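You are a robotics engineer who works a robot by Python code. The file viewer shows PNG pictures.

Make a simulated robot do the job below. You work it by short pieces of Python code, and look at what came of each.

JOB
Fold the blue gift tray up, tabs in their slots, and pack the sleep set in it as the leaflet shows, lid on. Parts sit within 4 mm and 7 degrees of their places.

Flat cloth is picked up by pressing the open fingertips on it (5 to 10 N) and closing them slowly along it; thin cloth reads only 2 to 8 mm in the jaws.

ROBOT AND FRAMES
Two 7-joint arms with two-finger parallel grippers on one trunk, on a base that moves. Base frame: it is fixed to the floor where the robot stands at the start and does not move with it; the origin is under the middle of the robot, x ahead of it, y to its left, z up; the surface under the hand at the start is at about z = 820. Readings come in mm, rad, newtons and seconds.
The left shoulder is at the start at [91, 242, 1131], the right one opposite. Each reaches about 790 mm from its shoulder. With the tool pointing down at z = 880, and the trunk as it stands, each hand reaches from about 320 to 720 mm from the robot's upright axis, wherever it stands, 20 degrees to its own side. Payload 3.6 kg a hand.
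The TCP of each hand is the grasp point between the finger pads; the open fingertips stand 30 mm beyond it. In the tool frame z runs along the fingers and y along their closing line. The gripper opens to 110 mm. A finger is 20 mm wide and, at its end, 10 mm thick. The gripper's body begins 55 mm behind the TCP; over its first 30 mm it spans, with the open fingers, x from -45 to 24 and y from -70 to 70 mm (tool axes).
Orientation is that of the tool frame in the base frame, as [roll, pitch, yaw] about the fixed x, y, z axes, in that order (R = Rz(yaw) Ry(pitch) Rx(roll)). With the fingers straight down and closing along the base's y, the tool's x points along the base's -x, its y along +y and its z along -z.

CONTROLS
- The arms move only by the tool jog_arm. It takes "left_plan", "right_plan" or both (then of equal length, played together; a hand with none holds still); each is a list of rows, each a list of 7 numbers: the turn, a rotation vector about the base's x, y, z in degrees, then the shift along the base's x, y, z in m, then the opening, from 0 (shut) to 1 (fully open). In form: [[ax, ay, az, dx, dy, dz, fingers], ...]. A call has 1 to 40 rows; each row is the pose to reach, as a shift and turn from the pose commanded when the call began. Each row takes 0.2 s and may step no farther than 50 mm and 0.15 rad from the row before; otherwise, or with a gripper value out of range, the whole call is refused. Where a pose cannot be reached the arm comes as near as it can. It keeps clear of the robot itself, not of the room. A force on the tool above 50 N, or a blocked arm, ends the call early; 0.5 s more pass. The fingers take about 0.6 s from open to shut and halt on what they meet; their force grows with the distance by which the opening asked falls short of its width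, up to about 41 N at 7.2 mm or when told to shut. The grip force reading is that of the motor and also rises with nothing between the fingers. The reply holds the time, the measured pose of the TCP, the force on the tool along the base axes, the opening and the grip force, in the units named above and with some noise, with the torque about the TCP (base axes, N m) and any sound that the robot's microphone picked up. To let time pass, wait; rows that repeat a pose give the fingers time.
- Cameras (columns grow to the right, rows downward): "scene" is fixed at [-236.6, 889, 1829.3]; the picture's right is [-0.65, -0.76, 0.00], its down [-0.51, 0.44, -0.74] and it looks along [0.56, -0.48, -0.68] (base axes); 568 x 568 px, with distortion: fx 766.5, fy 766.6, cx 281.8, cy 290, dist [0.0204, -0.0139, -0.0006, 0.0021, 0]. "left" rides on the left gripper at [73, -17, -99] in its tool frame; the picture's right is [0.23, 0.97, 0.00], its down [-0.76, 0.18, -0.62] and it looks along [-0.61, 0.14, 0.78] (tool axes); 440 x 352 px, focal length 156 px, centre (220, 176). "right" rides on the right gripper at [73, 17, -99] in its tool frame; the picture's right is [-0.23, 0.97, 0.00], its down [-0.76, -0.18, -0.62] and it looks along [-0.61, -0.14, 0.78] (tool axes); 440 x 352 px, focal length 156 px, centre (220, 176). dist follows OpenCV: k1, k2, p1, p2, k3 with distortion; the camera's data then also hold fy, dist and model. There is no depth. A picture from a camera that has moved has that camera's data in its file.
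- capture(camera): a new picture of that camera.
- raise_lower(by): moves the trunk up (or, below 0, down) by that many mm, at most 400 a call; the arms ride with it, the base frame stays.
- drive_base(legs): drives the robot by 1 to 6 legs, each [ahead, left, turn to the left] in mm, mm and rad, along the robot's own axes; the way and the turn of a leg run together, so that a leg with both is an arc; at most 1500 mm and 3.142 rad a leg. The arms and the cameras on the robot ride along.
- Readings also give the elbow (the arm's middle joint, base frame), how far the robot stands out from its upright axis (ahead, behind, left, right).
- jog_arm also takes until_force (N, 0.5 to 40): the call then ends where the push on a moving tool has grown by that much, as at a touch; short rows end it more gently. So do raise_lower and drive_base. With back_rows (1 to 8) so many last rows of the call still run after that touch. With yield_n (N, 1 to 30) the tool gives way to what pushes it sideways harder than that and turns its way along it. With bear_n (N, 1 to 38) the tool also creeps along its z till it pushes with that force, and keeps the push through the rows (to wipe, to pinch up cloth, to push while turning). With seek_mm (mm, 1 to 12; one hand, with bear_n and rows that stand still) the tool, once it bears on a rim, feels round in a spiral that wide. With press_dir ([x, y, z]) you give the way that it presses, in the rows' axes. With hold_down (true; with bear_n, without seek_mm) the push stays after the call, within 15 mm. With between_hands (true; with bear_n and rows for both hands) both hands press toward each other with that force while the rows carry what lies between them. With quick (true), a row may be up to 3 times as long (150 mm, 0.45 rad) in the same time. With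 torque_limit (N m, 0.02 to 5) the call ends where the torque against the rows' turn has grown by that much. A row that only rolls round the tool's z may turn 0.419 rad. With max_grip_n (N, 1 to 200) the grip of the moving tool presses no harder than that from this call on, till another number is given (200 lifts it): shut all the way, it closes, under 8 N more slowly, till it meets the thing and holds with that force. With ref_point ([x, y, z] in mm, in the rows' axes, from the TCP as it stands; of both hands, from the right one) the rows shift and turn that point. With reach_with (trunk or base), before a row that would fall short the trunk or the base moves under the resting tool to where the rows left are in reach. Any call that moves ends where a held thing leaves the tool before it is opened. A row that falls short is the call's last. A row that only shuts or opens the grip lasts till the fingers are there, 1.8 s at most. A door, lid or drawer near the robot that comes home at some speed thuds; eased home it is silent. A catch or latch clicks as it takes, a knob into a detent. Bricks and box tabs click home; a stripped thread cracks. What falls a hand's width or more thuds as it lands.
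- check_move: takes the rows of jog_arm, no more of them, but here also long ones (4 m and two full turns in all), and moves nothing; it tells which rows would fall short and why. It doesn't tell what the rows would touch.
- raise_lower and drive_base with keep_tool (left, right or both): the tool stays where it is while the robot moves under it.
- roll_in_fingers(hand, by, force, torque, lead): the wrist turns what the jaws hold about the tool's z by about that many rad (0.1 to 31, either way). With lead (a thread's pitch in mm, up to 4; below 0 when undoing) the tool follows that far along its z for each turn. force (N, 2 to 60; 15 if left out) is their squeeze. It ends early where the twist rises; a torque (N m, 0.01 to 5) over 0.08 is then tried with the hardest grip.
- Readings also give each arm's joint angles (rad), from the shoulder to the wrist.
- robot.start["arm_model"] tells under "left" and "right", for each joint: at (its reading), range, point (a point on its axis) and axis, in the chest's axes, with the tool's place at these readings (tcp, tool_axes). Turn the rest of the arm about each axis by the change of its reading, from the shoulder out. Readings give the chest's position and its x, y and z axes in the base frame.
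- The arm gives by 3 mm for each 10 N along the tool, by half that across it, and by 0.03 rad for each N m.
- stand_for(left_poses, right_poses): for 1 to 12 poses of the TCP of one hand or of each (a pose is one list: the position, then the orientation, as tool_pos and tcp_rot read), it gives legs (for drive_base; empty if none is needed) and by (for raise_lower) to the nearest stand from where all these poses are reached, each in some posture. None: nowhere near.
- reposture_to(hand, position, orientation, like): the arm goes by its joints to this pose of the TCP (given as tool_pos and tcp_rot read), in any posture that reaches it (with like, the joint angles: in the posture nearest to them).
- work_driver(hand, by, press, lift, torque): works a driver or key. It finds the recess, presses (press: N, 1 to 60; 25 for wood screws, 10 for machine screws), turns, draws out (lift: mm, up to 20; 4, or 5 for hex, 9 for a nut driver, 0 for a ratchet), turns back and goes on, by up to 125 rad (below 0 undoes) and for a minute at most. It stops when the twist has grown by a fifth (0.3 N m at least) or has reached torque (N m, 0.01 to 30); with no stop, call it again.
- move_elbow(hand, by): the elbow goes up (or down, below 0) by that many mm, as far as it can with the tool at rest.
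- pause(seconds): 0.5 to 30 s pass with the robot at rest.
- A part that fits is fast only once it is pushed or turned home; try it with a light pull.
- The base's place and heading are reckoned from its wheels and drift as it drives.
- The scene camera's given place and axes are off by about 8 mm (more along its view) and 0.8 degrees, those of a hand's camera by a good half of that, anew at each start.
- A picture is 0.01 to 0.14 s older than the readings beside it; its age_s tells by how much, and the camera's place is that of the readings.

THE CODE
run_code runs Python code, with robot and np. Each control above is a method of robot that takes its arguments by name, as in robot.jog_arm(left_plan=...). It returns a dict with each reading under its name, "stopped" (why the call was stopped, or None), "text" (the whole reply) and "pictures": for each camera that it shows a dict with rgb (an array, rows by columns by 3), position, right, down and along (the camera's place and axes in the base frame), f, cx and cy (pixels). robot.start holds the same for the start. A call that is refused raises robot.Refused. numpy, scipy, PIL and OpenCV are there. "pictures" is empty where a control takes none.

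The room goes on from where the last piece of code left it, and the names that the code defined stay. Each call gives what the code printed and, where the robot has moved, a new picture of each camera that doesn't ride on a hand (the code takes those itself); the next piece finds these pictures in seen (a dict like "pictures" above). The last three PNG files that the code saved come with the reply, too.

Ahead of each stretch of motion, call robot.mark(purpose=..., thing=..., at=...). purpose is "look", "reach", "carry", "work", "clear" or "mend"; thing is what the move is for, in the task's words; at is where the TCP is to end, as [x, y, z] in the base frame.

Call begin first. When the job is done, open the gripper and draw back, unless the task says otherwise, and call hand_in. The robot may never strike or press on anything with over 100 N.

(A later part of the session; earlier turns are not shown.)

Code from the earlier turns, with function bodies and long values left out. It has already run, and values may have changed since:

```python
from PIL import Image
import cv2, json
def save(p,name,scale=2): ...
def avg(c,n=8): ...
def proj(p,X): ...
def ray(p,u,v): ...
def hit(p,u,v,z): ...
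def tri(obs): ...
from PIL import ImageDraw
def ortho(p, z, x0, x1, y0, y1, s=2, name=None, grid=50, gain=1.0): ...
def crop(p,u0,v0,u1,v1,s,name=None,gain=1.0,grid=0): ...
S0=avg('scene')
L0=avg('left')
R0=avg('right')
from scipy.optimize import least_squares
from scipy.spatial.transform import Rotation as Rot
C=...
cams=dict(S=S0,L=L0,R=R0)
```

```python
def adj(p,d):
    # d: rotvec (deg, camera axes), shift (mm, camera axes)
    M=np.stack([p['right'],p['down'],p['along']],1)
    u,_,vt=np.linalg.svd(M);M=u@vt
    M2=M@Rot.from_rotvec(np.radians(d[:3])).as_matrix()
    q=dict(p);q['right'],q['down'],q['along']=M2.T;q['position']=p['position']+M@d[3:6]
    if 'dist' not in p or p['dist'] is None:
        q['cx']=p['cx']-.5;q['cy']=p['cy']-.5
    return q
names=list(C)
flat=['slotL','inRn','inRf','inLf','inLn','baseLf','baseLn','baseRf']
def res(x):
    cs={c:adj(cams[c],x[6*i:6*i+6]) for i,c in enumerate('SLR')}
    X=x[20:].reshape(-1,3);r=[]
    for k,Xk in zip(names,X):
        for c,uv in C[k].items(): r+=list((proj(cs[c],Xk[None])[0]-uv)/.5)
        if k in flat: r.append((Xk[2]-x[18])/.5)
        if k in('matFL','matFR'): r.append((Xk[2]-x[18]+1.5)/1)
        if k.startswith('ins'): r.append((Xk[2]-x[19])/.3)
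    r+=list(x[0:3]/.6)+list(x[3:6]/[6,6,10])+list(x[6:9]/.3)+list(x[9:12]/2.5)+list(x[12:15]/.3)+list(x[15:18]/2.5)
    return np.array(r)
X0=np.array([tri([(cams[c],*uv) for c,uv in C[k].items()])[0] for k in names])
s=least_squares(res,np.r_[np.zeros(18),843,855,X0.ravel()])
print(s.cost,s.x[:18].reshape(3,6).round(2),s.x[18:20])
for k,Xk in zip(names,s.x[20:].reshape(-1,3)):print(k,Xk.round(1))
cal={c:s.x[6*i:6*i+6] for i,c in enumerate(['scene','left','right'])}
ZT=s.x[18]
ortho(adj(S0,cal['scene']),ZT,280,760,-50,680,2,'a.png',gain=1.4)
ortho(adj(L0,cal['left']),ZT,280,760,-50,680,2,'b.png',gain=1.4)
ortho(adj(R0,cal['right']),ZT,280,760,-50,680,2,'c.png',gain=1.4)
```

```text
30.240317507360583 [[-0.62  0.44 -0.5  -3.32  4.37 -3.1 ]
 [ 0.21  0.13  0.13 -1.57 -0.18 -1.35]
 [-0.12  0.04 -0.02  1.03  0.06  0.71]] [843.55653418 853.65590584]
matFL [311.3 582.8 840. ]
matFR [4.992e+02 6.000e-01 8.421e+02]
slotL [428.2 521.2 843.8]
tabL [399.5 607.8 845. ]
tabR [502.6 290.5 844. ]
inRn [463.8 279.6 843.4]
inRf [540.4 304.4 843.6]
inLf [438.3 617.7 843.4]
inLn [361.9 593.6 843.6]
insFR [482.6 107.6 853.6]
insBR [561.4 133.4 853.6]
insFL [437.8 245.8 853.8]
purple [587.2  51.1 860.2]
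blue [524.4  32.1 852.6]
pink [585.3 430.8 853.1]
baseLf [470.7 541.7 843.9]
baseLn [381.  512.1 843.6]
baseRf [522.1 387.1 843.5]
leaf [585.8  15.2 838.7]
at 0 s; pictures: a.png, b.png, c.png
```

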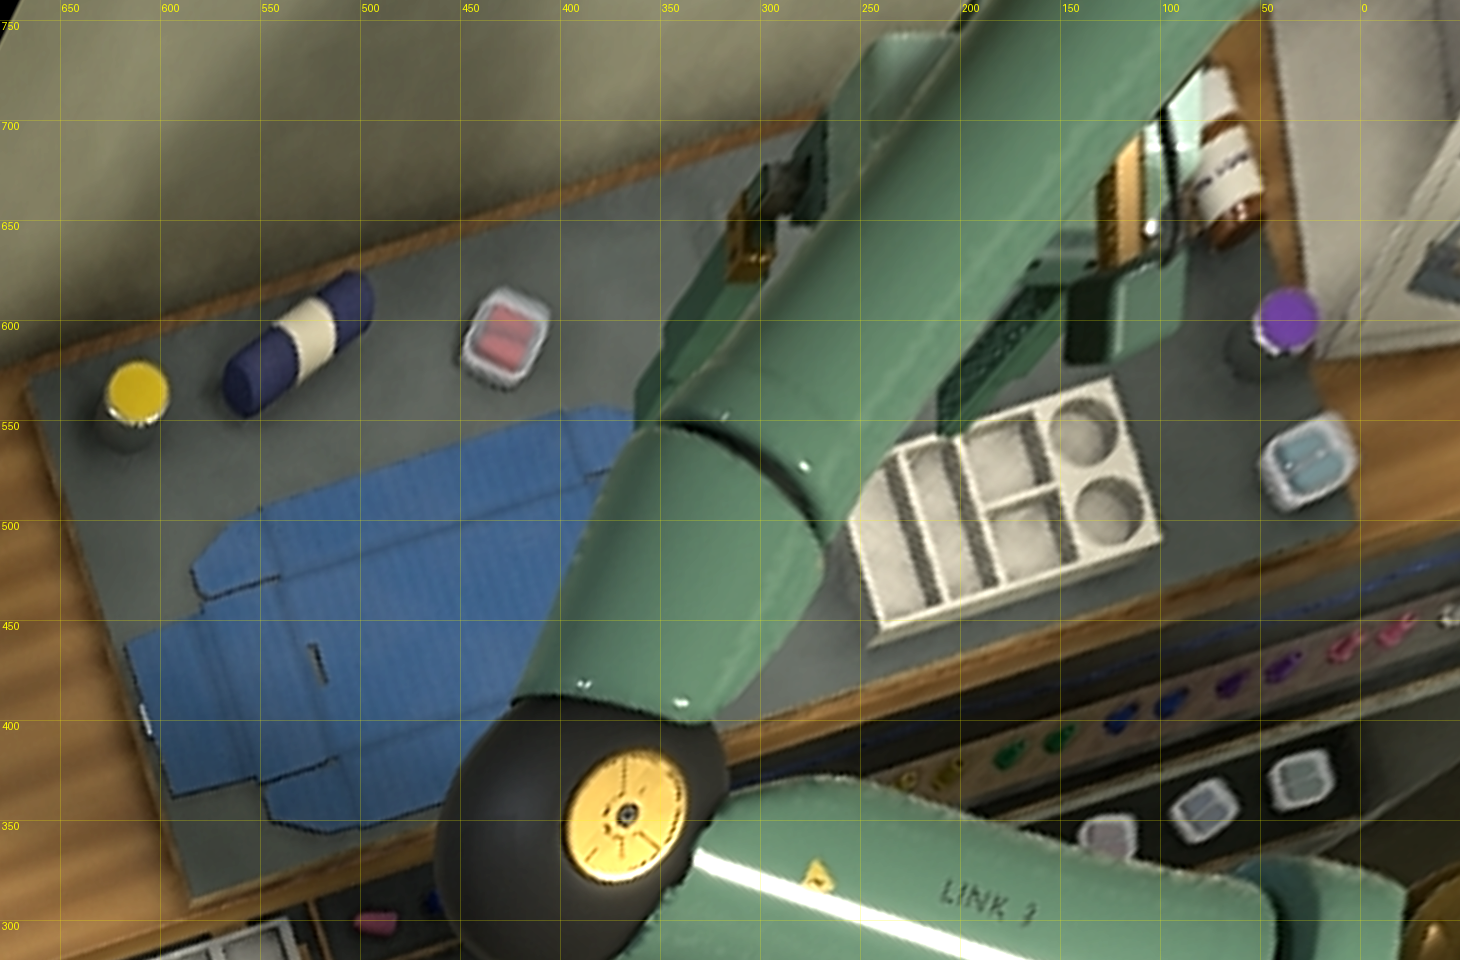

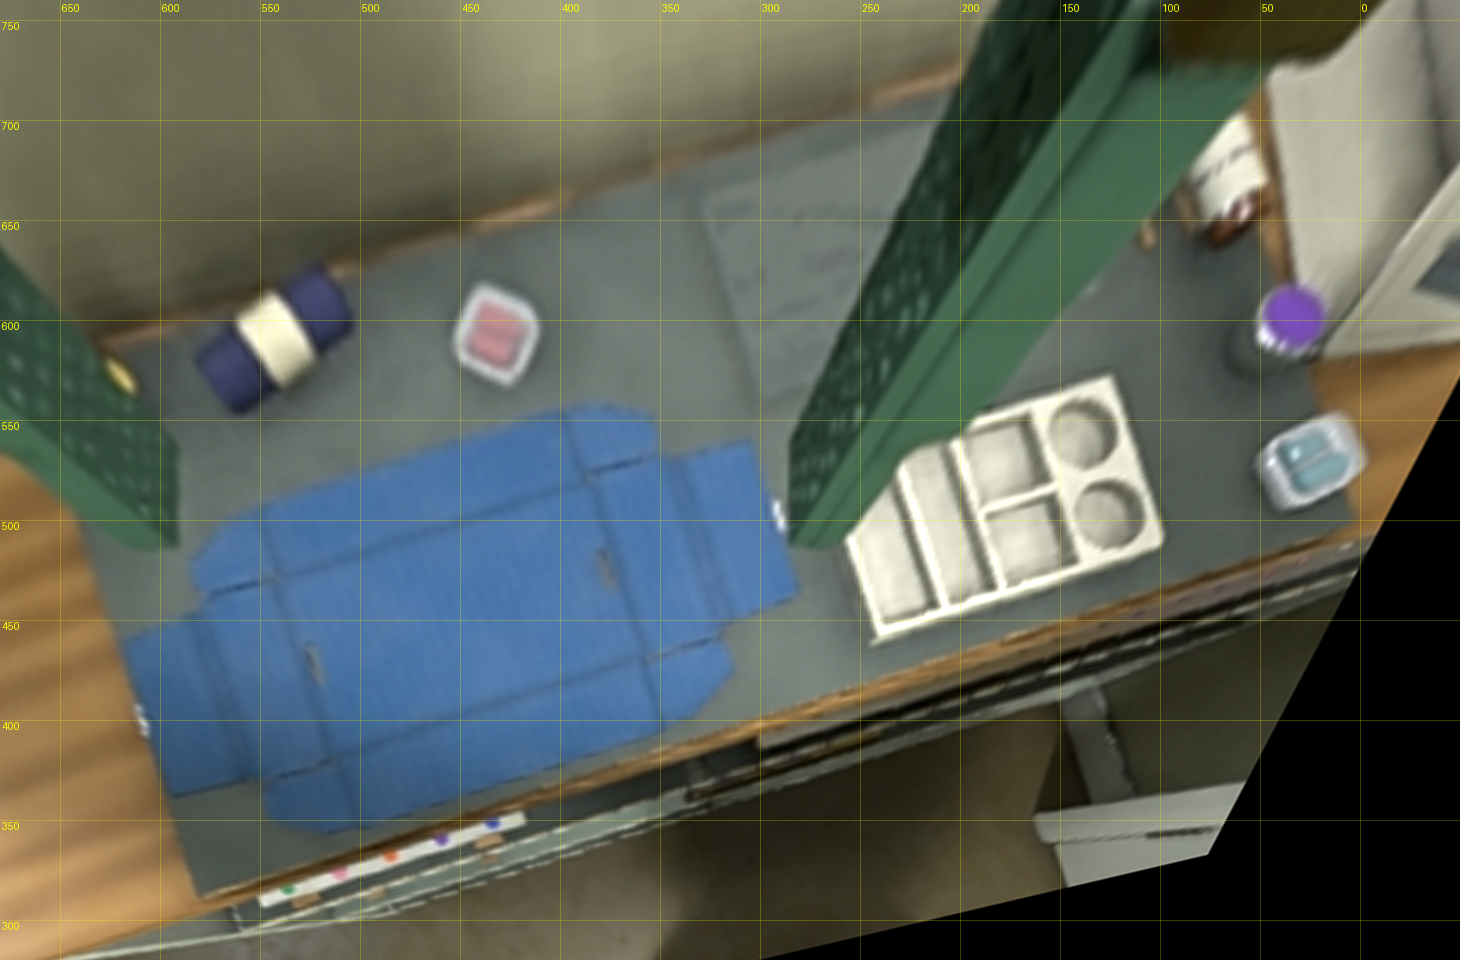

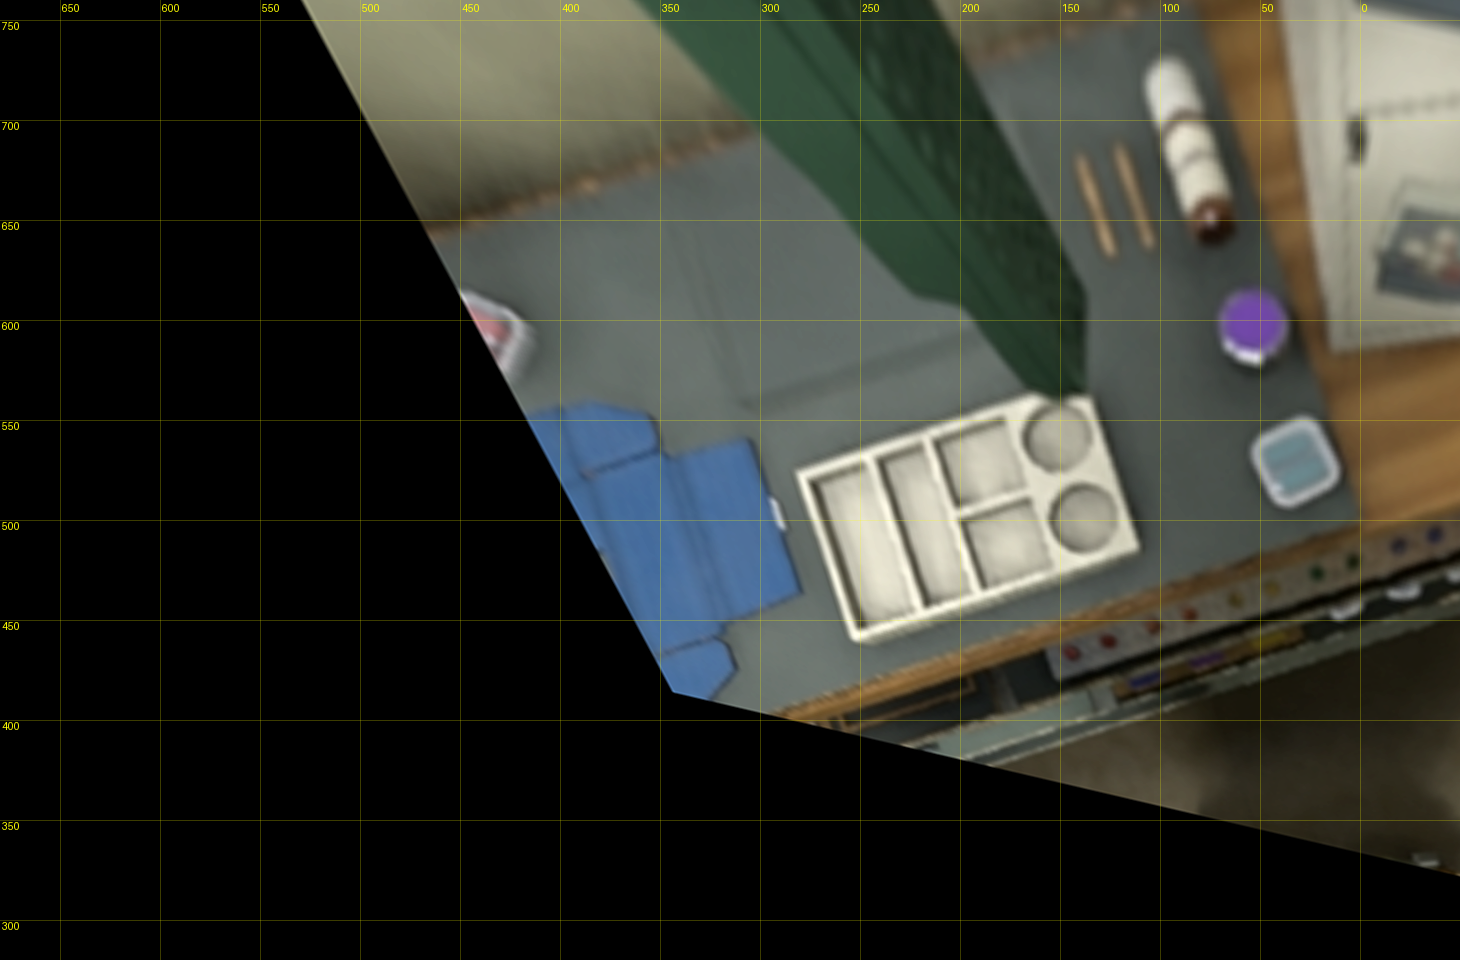

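```python
AM=robot.start['arm_model']
def fk(h,q,chest=None,full=False):
    m=AM[h];R=np.eye(3);t=np.zeros(3);pts=[];axs=[]
    for i in range(7):
        a=np.array(m['axis'][i]);a=a/np.linalg.norm(a);p=np.array(m['point'][i])
        pts.append(R@p+t);axs.append(R@a)
        Ri=Rot.from_rotvec(a*(q[i]-m['at'][i])).as_matrix()
        t=R@(p-Ri@p)+t;R=R@Ri
    P=R@np.array(m['tcp'])+t;T=R@np.array(m['tool_axes']).T
    pts=np.array(pts);axs=np.array(axs)
    if chest is not None:
        c,A=chest;P=A@P+c;T=A@T;pts=pts@A.T+c;axs=axs@A.T
    return (P,T,pts,axs) if full else (P,T)
def chest_of(r): return np.array(r['chest position']),np.array(r['chest axes']).T
st=robot.start
for h in['left','right']:
    P_,T_,pts,_=fk(h,st[h+'_joint angles'],chest_of(st),True);print(P_.round(1),pts.round(0).tolist())
Sc=adj(S0,cal['scene'])
ims=[]
for f in[0.35,0.7,1.0]:
    th=np.radians(18.35*f);Rz=Rot.from_euler('z',th).as_matrix();o=np.array([-48*f,278*f,0])
    I=Image.fromarray(S0['rgb']).convert('RGB');D=ImageDraw.Draw(I,'RGBA')
    for h in['left','right']:
        P_,T_,pts,_=fk(h,st[h+'_joint angles'],chest_of(st),True)
        pts=np.vstack([pts,P_])@Rz.T+o
        for a,b in zip(pts[:-1],pts[1:]):
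            for s_ in np.linspace(0,1,12):
                X=a+(b-a)*s_;uv=proj(Sc,X[None])[0];r=45*766/((X-Sc['position'])@Sc['along'])
                D.ellipse([uv[0]-r,uv[1]-r,uv[0]+r,uv[1]+r],fill=(255,0,0,25))
    ims.append(np.array(I))
Image.fromarray(np.hstack(ims)).save('a.png')
Lc=adj(L0,cal['left'])
print('dark thing on floor',hit(Lc,408,74,0), 'wall foot',hit(Lc,380,101,0),hit(Lc,438,96,0))
crop(L0,300,0,440,176,6,'b.png',2.0,grid=20)
```

```text
[ 393.2  409.3 1072.6] [[92.0, 175.0, 1131.0], [92.0, 243.0, 1131.0], [107.0, 335.0, 1130.0], [169.0, 546.0, 1141.0], [251.0, 519.0, 1183.0], [393.0, 410.0, 1263.0], [393.0, 410.0, 1208.0]]
[ 471.6    6.9 1080. ] [[92.0, -173.0, 1131.0], [92.0, -241.0, 1131.0], [175.0, -257.0, 1171.0], [375.0, -266.0, 1263.0], [423.0, -183.0, 1274.0], [471.0, 7.0, 1270.0], [471.0, 7.0, 1215.0]]
dark thing on floor [ 152.48774757 1581.23198012    0.        ] wall foot [ 324.02563928 1542.48041601    0.        ] [ 207.46369667 1902.9692515     0.        ]
at 0 s; pictures: a.png, b.png
```

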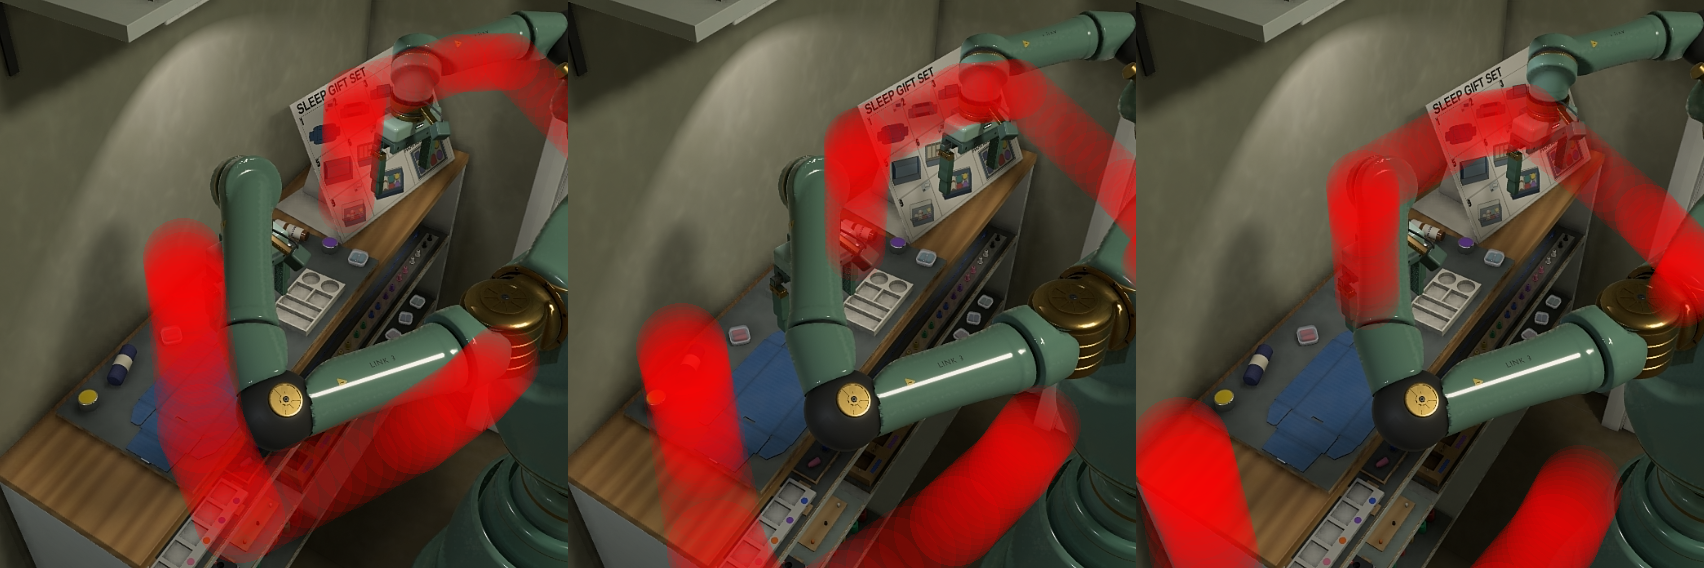

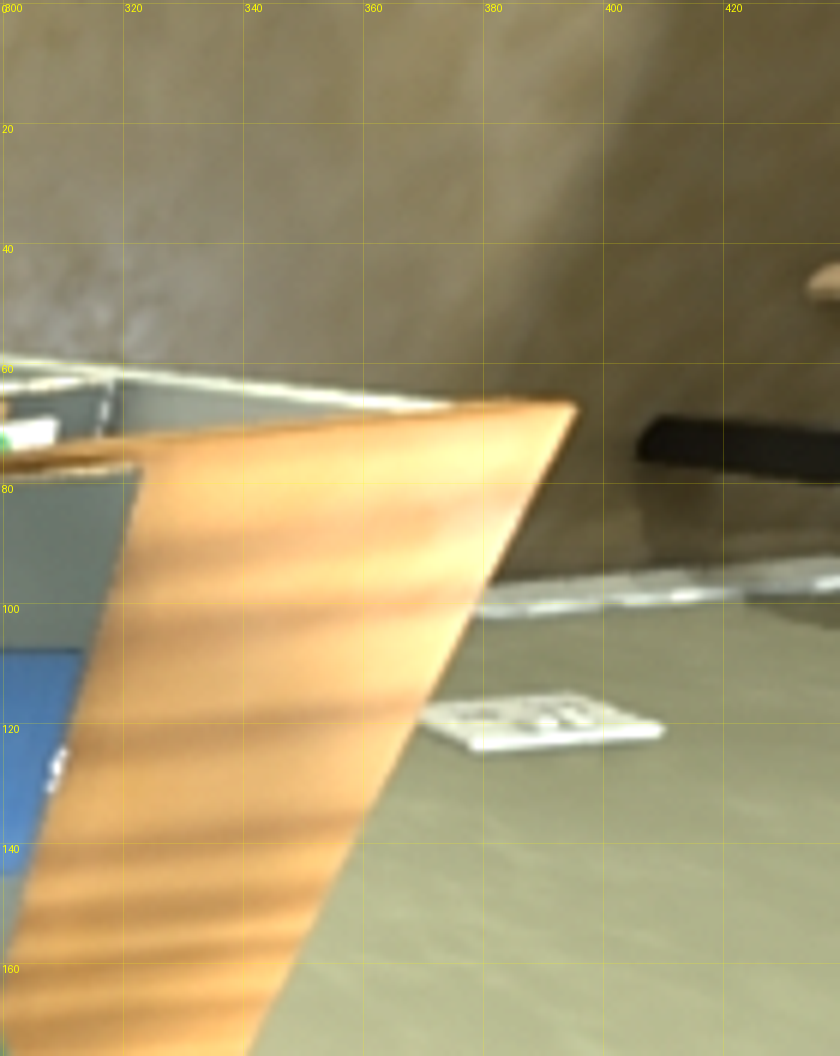

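```python
def ik(h,P,T,q0,chest,w=1.0):
    lo,hi=np.array(AM[h]['range']).T
    def f(q):
        p,R=fk(h,q,chest)
        return np.r_[(p-P),Rot.from_matrix(T@R.T).as_rotvec()*300,(q-q0)*w]
    s=least_squares(f,np.clip(q0,lo+1e-3,hi-1e-3),bounds=(lo,hi))
    return s.x,np.linalg.norm(s.fun[:6])
Tdown=np.diag([-1.,1,-1])
print(hit(Sc,455,159,839),hit(Sc,341.5,243.5,839))
ims=[]
for Pt in[(400,-100,1000),(380,-150,1000),(350,-130,980)]:
    q,e=ik('right',np.array(Pt),Tdown,np.array(st['right_joint angles']),chest_of(st));print(q.round(2),e)
    I=Image.fromarray(S0['rgb']).convert('RGB');D=ImageDraw.Draw(I,'RGBA')
    P_,T_,pts,_=fk('right',q,chest_of(st),True)
    pts=np.vstack([pts,P_])
    for a,b in zip(pts[:-1],pts[1:]):
        for s_ in np.linspace(0,1,12):
            X=a+(b-a)*s_;uv=proj(Sc,X[None])[0];r=48*766/((X-Sc['position'])@Sc['along'])
            D.ellipse([uv[0]-r,uv[1]-r,uv[0]+r,uv[1]+r],fill=(255,0,0,25))
    ims.append(np.array(I))
Image.fromarray(np.hstack(ims)).save('a.png')
r=robot.check_move(right_plan=[[0,0,0,-.091,-.156,-.078,1]]);print(r['text'])
```

```text
[ 637.96158498 -396.55402419  839.        ] [584.70036798  17.18440101 839.        ]
[ 2.1   0.57 -1.73  2.12 -1.85  1.74 -2.16] 0.005214355712460536
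[ 2.14  0.75 -1.76  2.27 -1.86  1.75 -2.21] 0.005892737213851311
[ 2.07  0.69 -1.73  2.36 -1.91  1.72 -2.03] 0.006770712716292844
every row is in reach
at 0 s; pictures: scene, a.png
```

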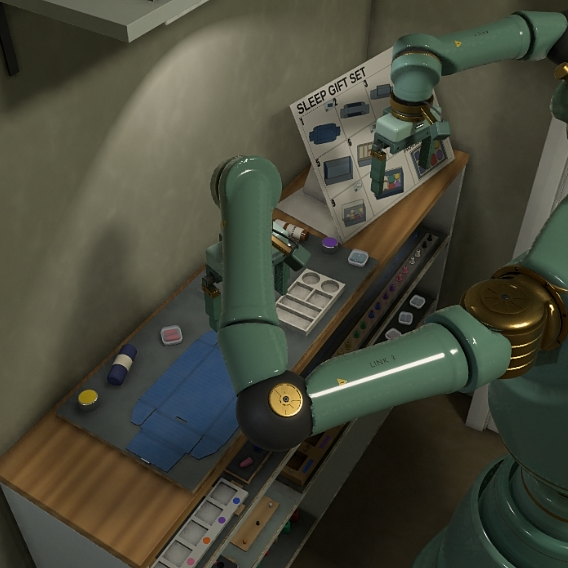

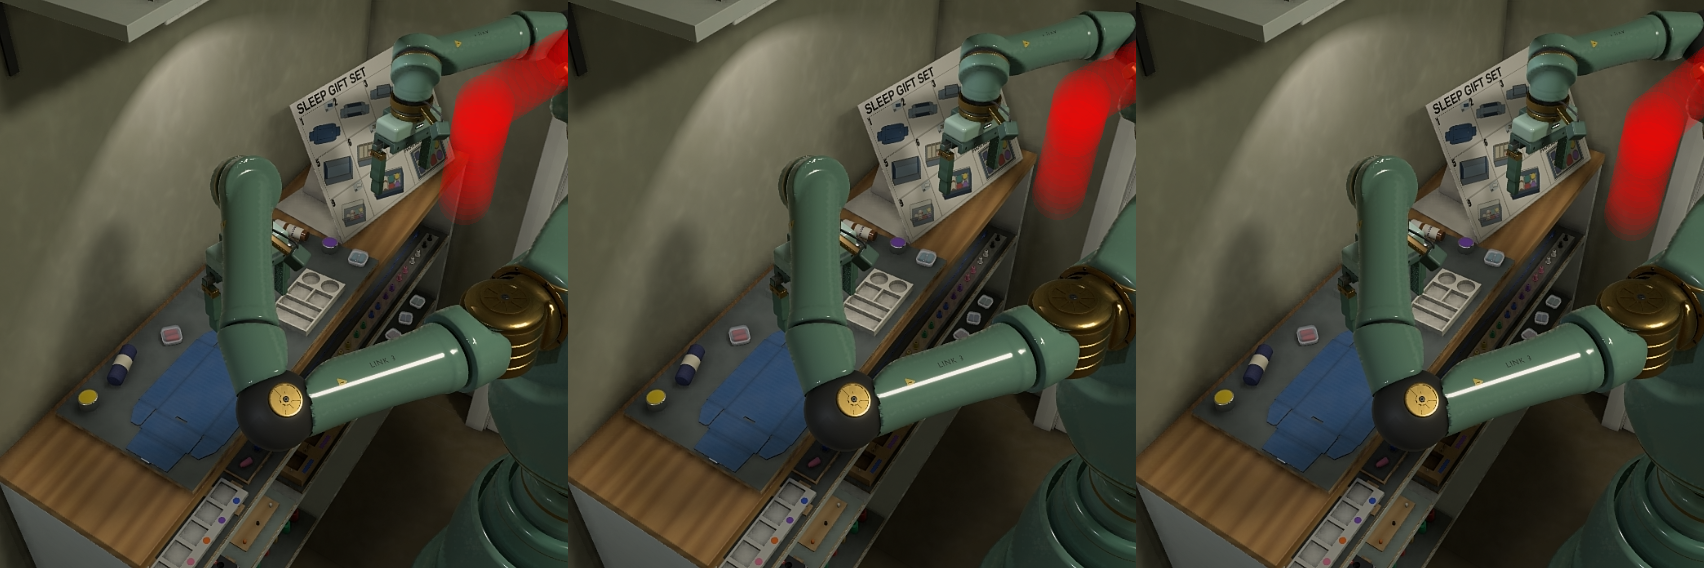

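```python
ST=dict(robot.start)
GR={'left':1.0,'right':1.0}
def upd(r,show=True):
    global ST
    ST={**ST,**r}
    if show:
        print('t',r.get('time'),'stopped:',r.get('stopped'))
        for h in['left','right']:
            if h+'_tool_pos' in r: print(' ',h,r[h+'_tool_pos'],r[h+'_tcp_rot'],'F',r[h+'_ft_force'],'T',r[h+'_ft_torque'],'w',r[h+'_width'],r[h+'_finger_force'],'q',np.round(r[h+'_joint angles'],2).tolist())
        ex={k:v for k,v in r.items() if k not in robot.start and k!='pictures'}
        if ex: print('  extra',ex)
    return r
def pose(h):
    return np.array(ST[h+'_tool_pos'],float),Rot.from_euler('xyz',ST[h+'_tcp_rot']).as_matrix()
def mkrows(P0,R0,poses):
    return [list(map(float,np.r_[np.degrees(Rot.from_matrix(R@R0.T).as_rotvec()),(np.asarray(P)-P0)/1000,g])) for P,R,g in poses]
def slerp(R0,R1,s): return Rot.from_rotvec(Rot.from_matrix(R1@R0.T).as_rotvec()*s).as_matrix()@R0
def line(P0,R0,g0,P1,R1,g1,n=None,v=35,w=0.12,ease=True):
    P0=np.asarray(P0,float);P1=np.asarray(P1,float)
    k=1.3 if ease else 1
    if n is None: n=int(max(1,np.ceil(k*np.linalg.norm(P1-P0)/v),np.ceil(k*Rot.from_matrix(R1@R0.T).magnitude()/w)))
    out=[]
    for i in range(1,n+1):
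        s=i/n
        if ease: s=0.45*s+0.55*s*s*(3-2*s)
        out.append((P0+(P1-P0)*s,slerp(R0,R1,s),g0+(g1-g0)*s))
    return out
robot.mark(purpose='look',thing='leaflet',at=[400,-110,1000])
P0,R0_=pose('right')
r=upd(robot.jog_arm(right_plan=mkrows(P0,R0_,line(P0,R0_,1,[400,-110,1000],Tdown,1))))
print(r['text'])
S1=avg('scene',12);R1=avg('right')
crop(S1,280,10,470,250,6,'a.png',1.4)
save(R1,'b.png',3)
```

```text
t 1.7 stopped: None
  left [393.0, 408.6, 1071.5] [3.141, -0.003, -3.14] F [0.5, -1.0, 0.1] T [-0.01, 0.0, 0.01] w 109.6 0.0 q [1.7, 1.4, -1.05, 2.02, 2.86, -2.63, 1.74]
  right [398.9, -112.8, 1000.3] [-3.141, -0.001, -3.141] F [0.0, -0.1, 0.5] T [-0.02, -0.02, -0.01] w 109.9 0.0 q [2.12, 0.61, -1.75, 2.14, -1.84, 1.73, -2.18]
  extra {"right joints allow a turn about the tool's z of": [5.76, -0.873]}
time: 1.7
left_tool_pos: [393.0, 408.6, 1071.5]
left_tcp_rot: [3.141, -0.003, -3.14]
left_ft_force: [0.5, -1.0, 0.1]
left_ft_torque: [-0.01, 0.0, 0.01]
left_width: 109.6
left_finger_force: 0.0
left_joint angles: [1.703, 1.403, -1.047, 2.019, 2.861, -2.63, 1.745]
left_elbow: [167.9, 546.4, 1143.8]
right_tool_pos: [398.9, -112.8, 1000.3]
right_tcp_rot: [-3.141, -0.001, -3.141]
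right_ft_force: [0.0, -0.1, 0.5]
right_ft_torque: [-0.02, -0.02, -0.01]
right_width: 109.9
right_finger_force: 0.0
right_joint angles: [2.122, 0.609, -1.747, 2.143, -1.845, 1.731, -2.182]
right_elbow: [348.3, -395.7, 1220.5]
right joints allow a turn about the tool's z of: [5.76, -0.873]
trunk travel left (down, up): [-248.0, 515.0]
robot x, y, heading: [-1.4, 3.6, 0.003]
stands out: [459.0, 270.0, 614.0, 461.0]
chest position: [72.6, 1.1, 1135.0]
chest axes: [[0.9801, 0.0, -0.1985], [0.0, 1.0, -0.0002], [0.1985, 0.0002, 0.9801]]
at 2 s; pictures: scene, a.png, b.png
```

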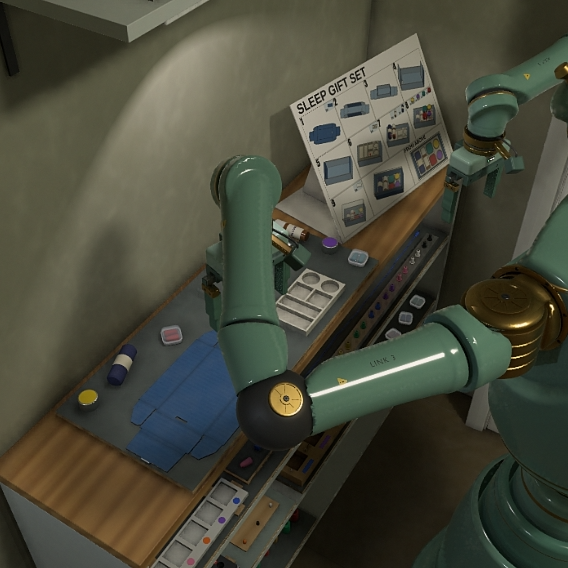

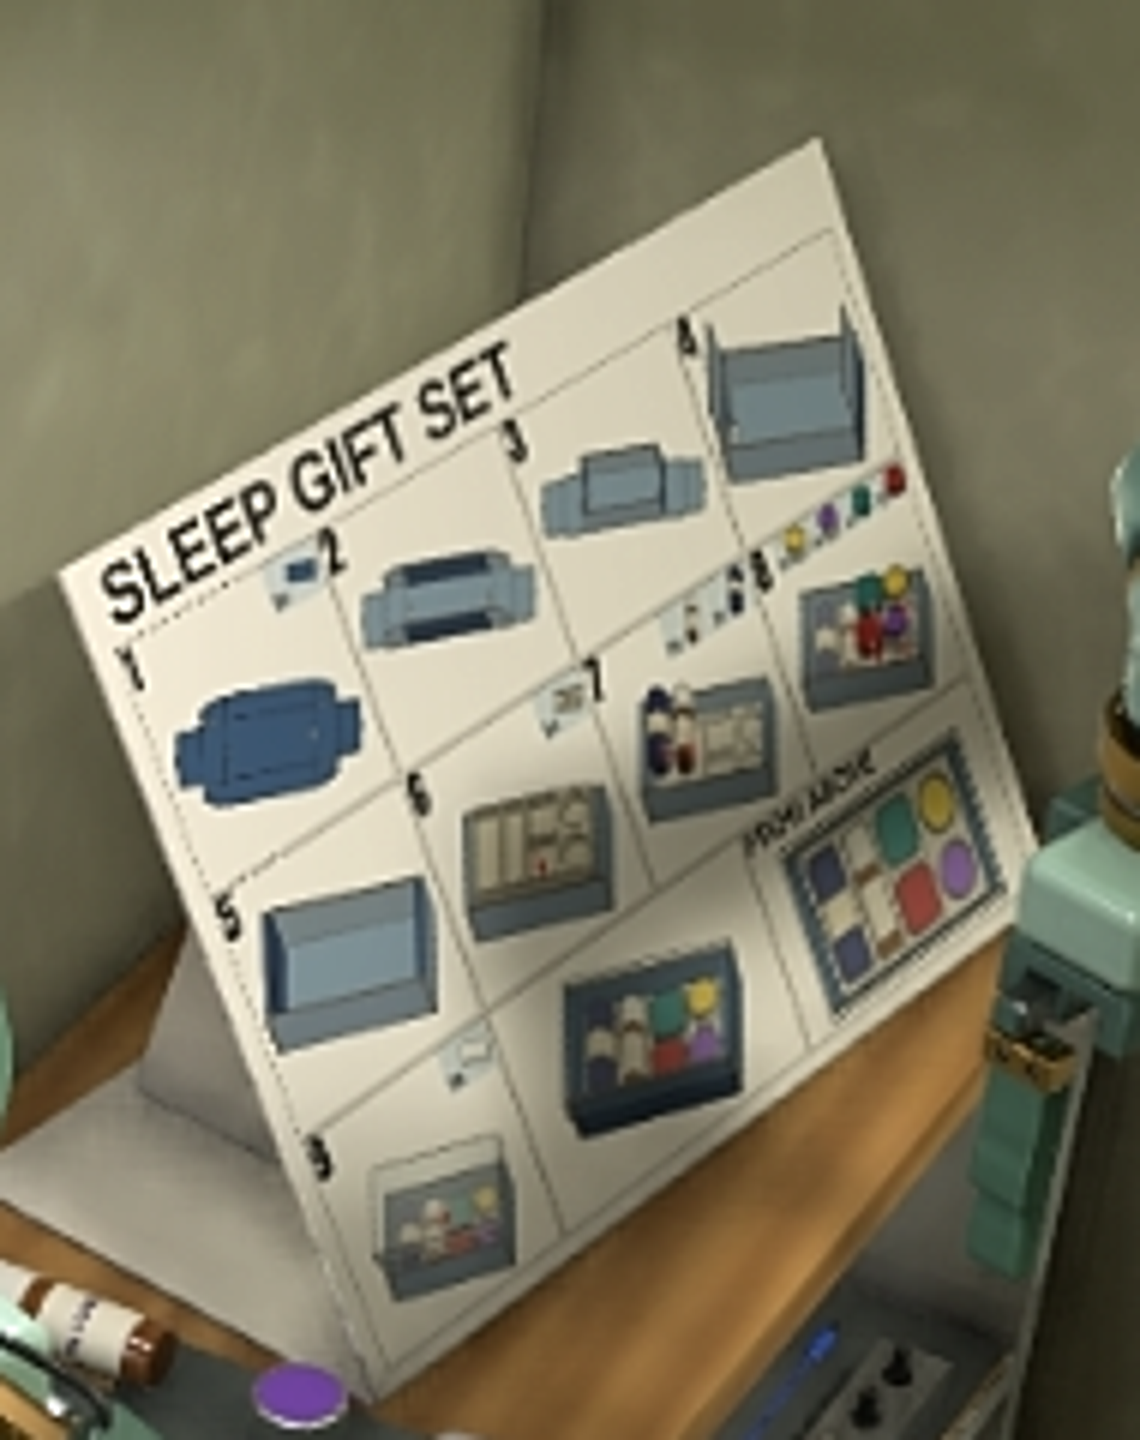

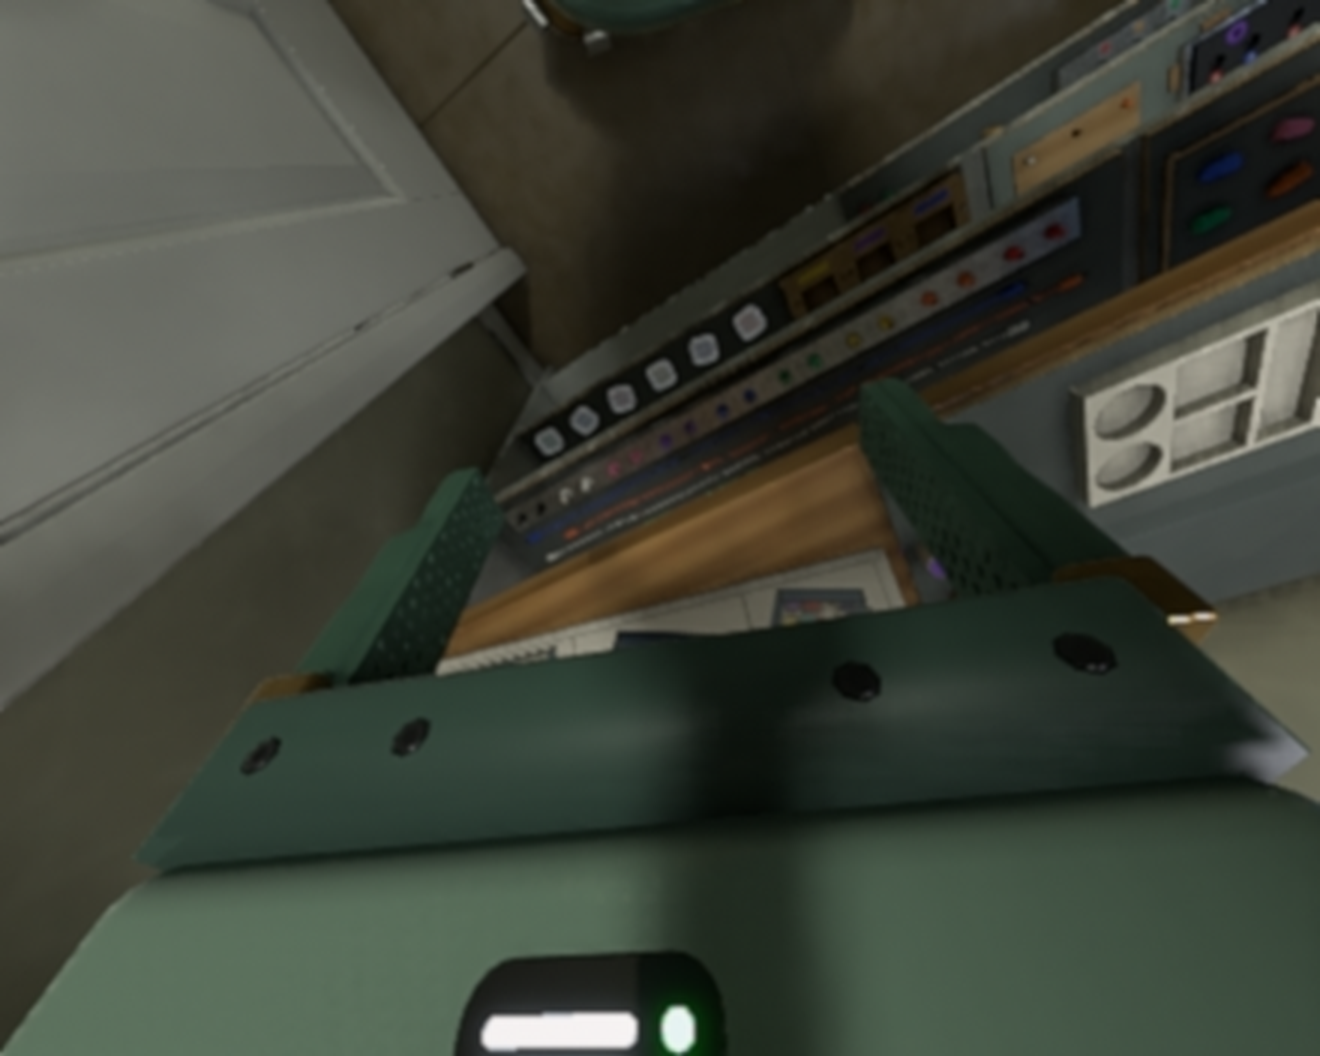

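```python
src=np.float32([[289.3,104.6],[416,32.6],[455,160],[341.5,243.5]])
W,H=1700,1250
M=cv2.getPerspectiveTransform(np.float32([[0,0],[W,0],[W,H],[0,H]]),src)
im=cv2.warpPerspective(S1['rgb'],M,(W,H),flags=cv2.INTER_LANCZOS4|cv2.WARP_INVERSE_MAP)
Image.fromarray(np.clip(im*1.5,0,255).astype(np.uint8)).save('a.png')
crop(S1,370,80,455,185,12,'b.png',1.6)
```

```text
at 2 s; pictures: a.png, b.png
```

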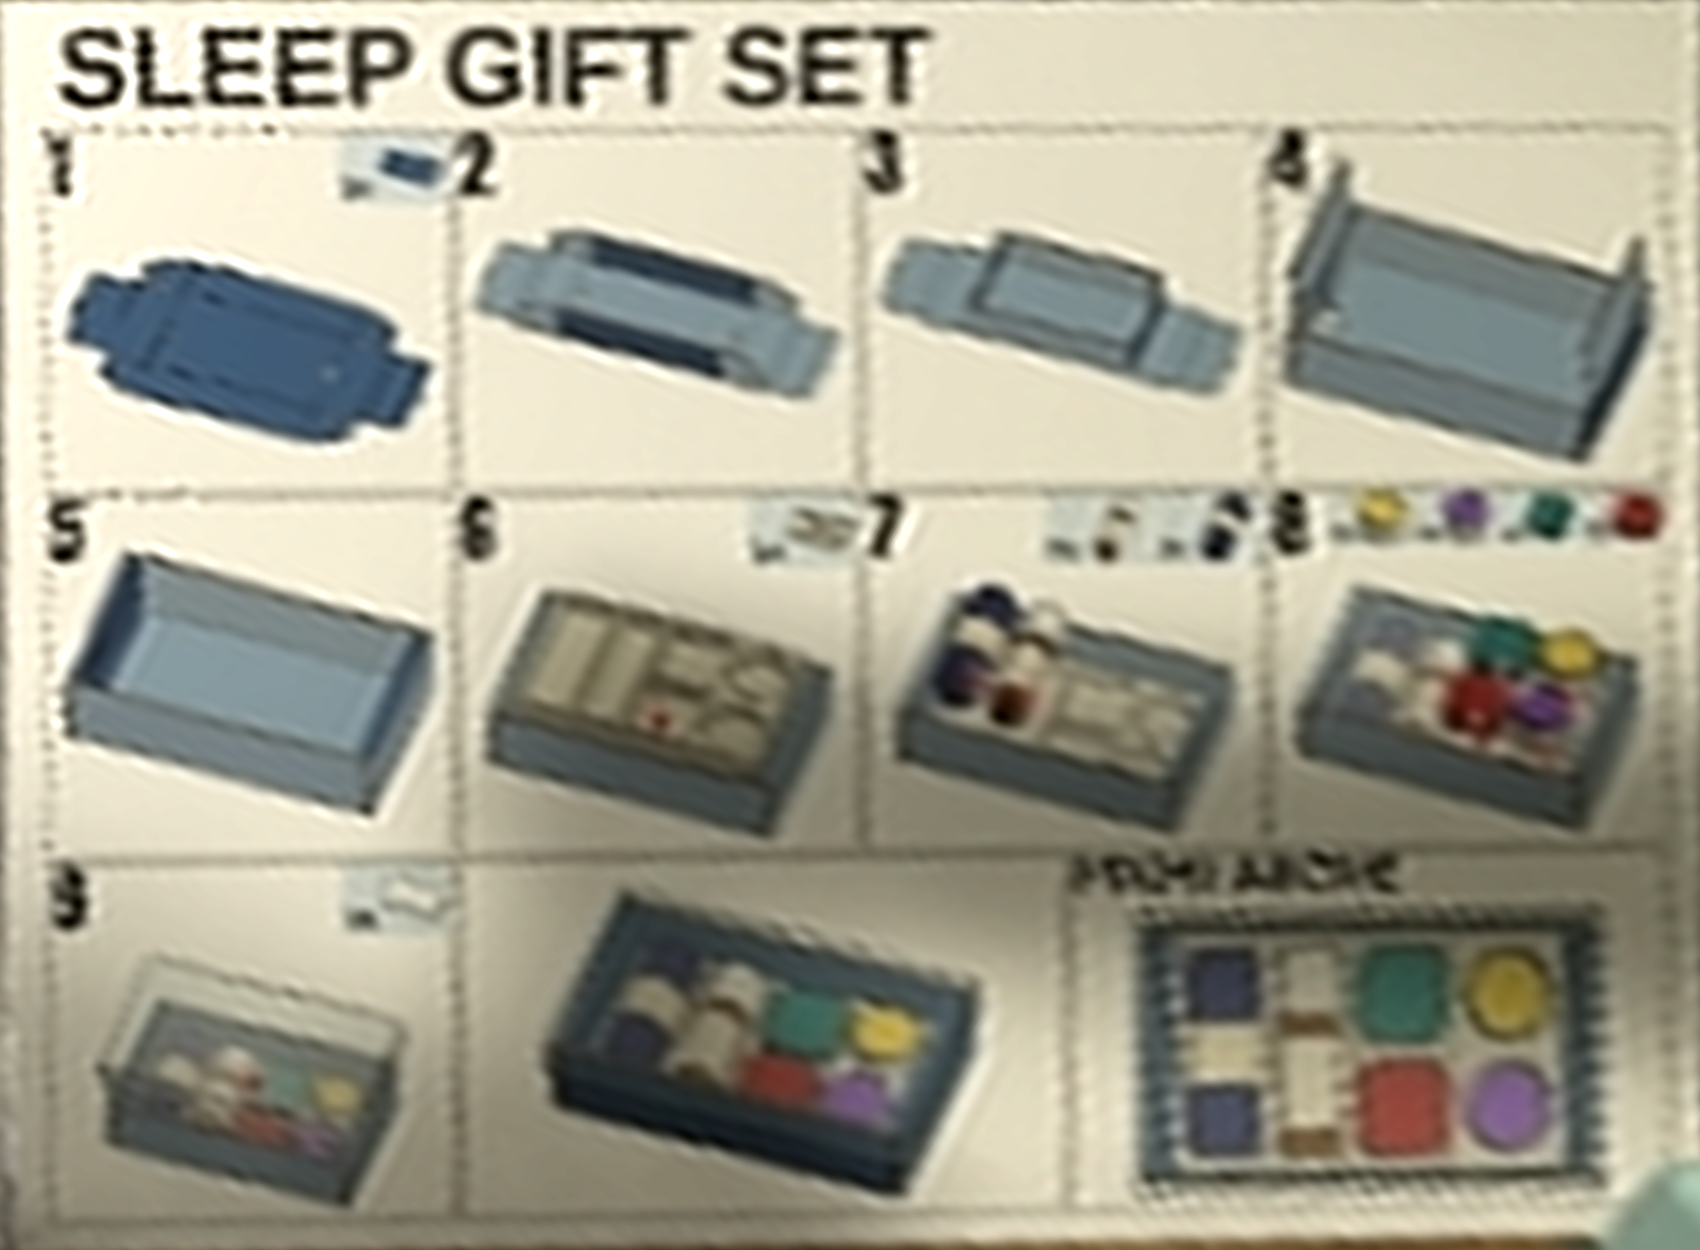

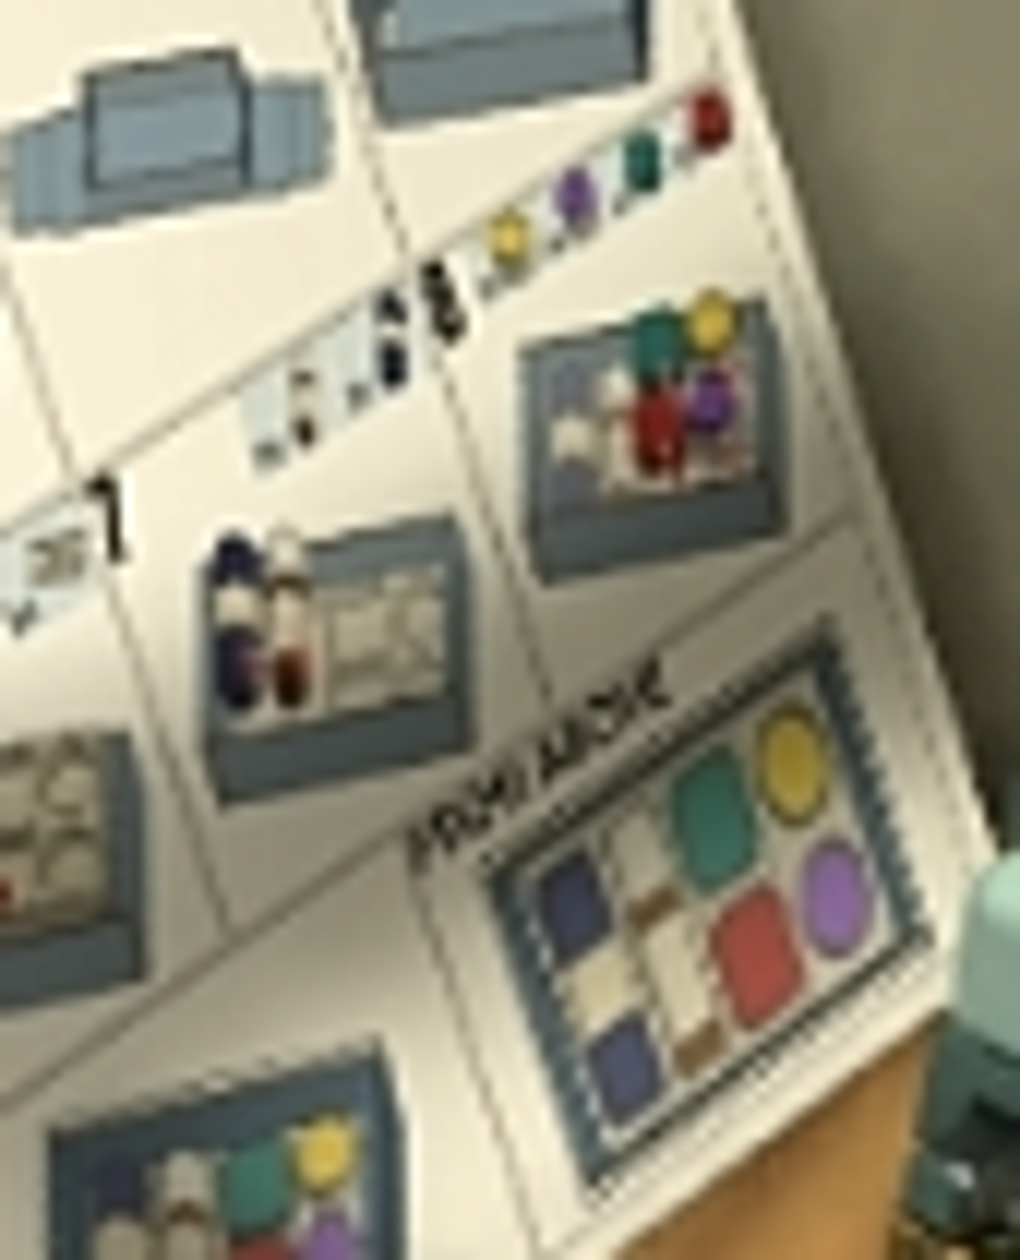

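```python
TH=np.radians(18.35)
x0,y0,h0=ST['robot x, y, heading']
tgt=np.array([-50.,278.]);dth=TH-h0
d=Rot.from_euler('z',-(h0+dth/2)).as_matrix()[:2,:2]@(tgt-[x0,y0])/np.sinc(dth/2/np.pi)
print(d,dth)
robot.mark(purpose='reach',thing='blue gift tray',at=[364,297,1000])
r=upd(robot.drive_base(legs=[[float(d[0]),float(d[1]),float(dth)]]))
print(r['robot x, y, heading'],r['stands out'],r['chest position'])
S2=avg('scene');R2=avg('right');L2=avg('left')
save(S2,'a.png',2);save(R2,'b.png',3);save(L2,'c.png',3)
```

```text
[ -3.82305571 279.81673371] 0.31726791774095947
t 4.0 stopped: None
  left [207.3, 781.5, 1073.3] [-3.141, -0.001, -2.834] F [1.1, -0.9, 0.4] T [-0.02, 0.04, -0.04] w 109.6 0.0 q [1.7, 1.4, -1.05, 2.02, 2.86, -2.63, 1.74]
  right [370.0, 287.3, 1000.6] [3.141, -0.003, -2.837] F [0.6, 0.4, -0.3] T [0.0, -0.02, -0.02] w 109.9 0.1 q [2.12, 0.61, -1.75, 2.14, -1.84, 1.74, -2.18]
[-44.7, 274.8, 0.307] [460.0, 292.0, 613.0, 461.0] [22.5, 295.6, 1135.1]
at 4 s; pictures: scene, a.png, b.png, c.png
```

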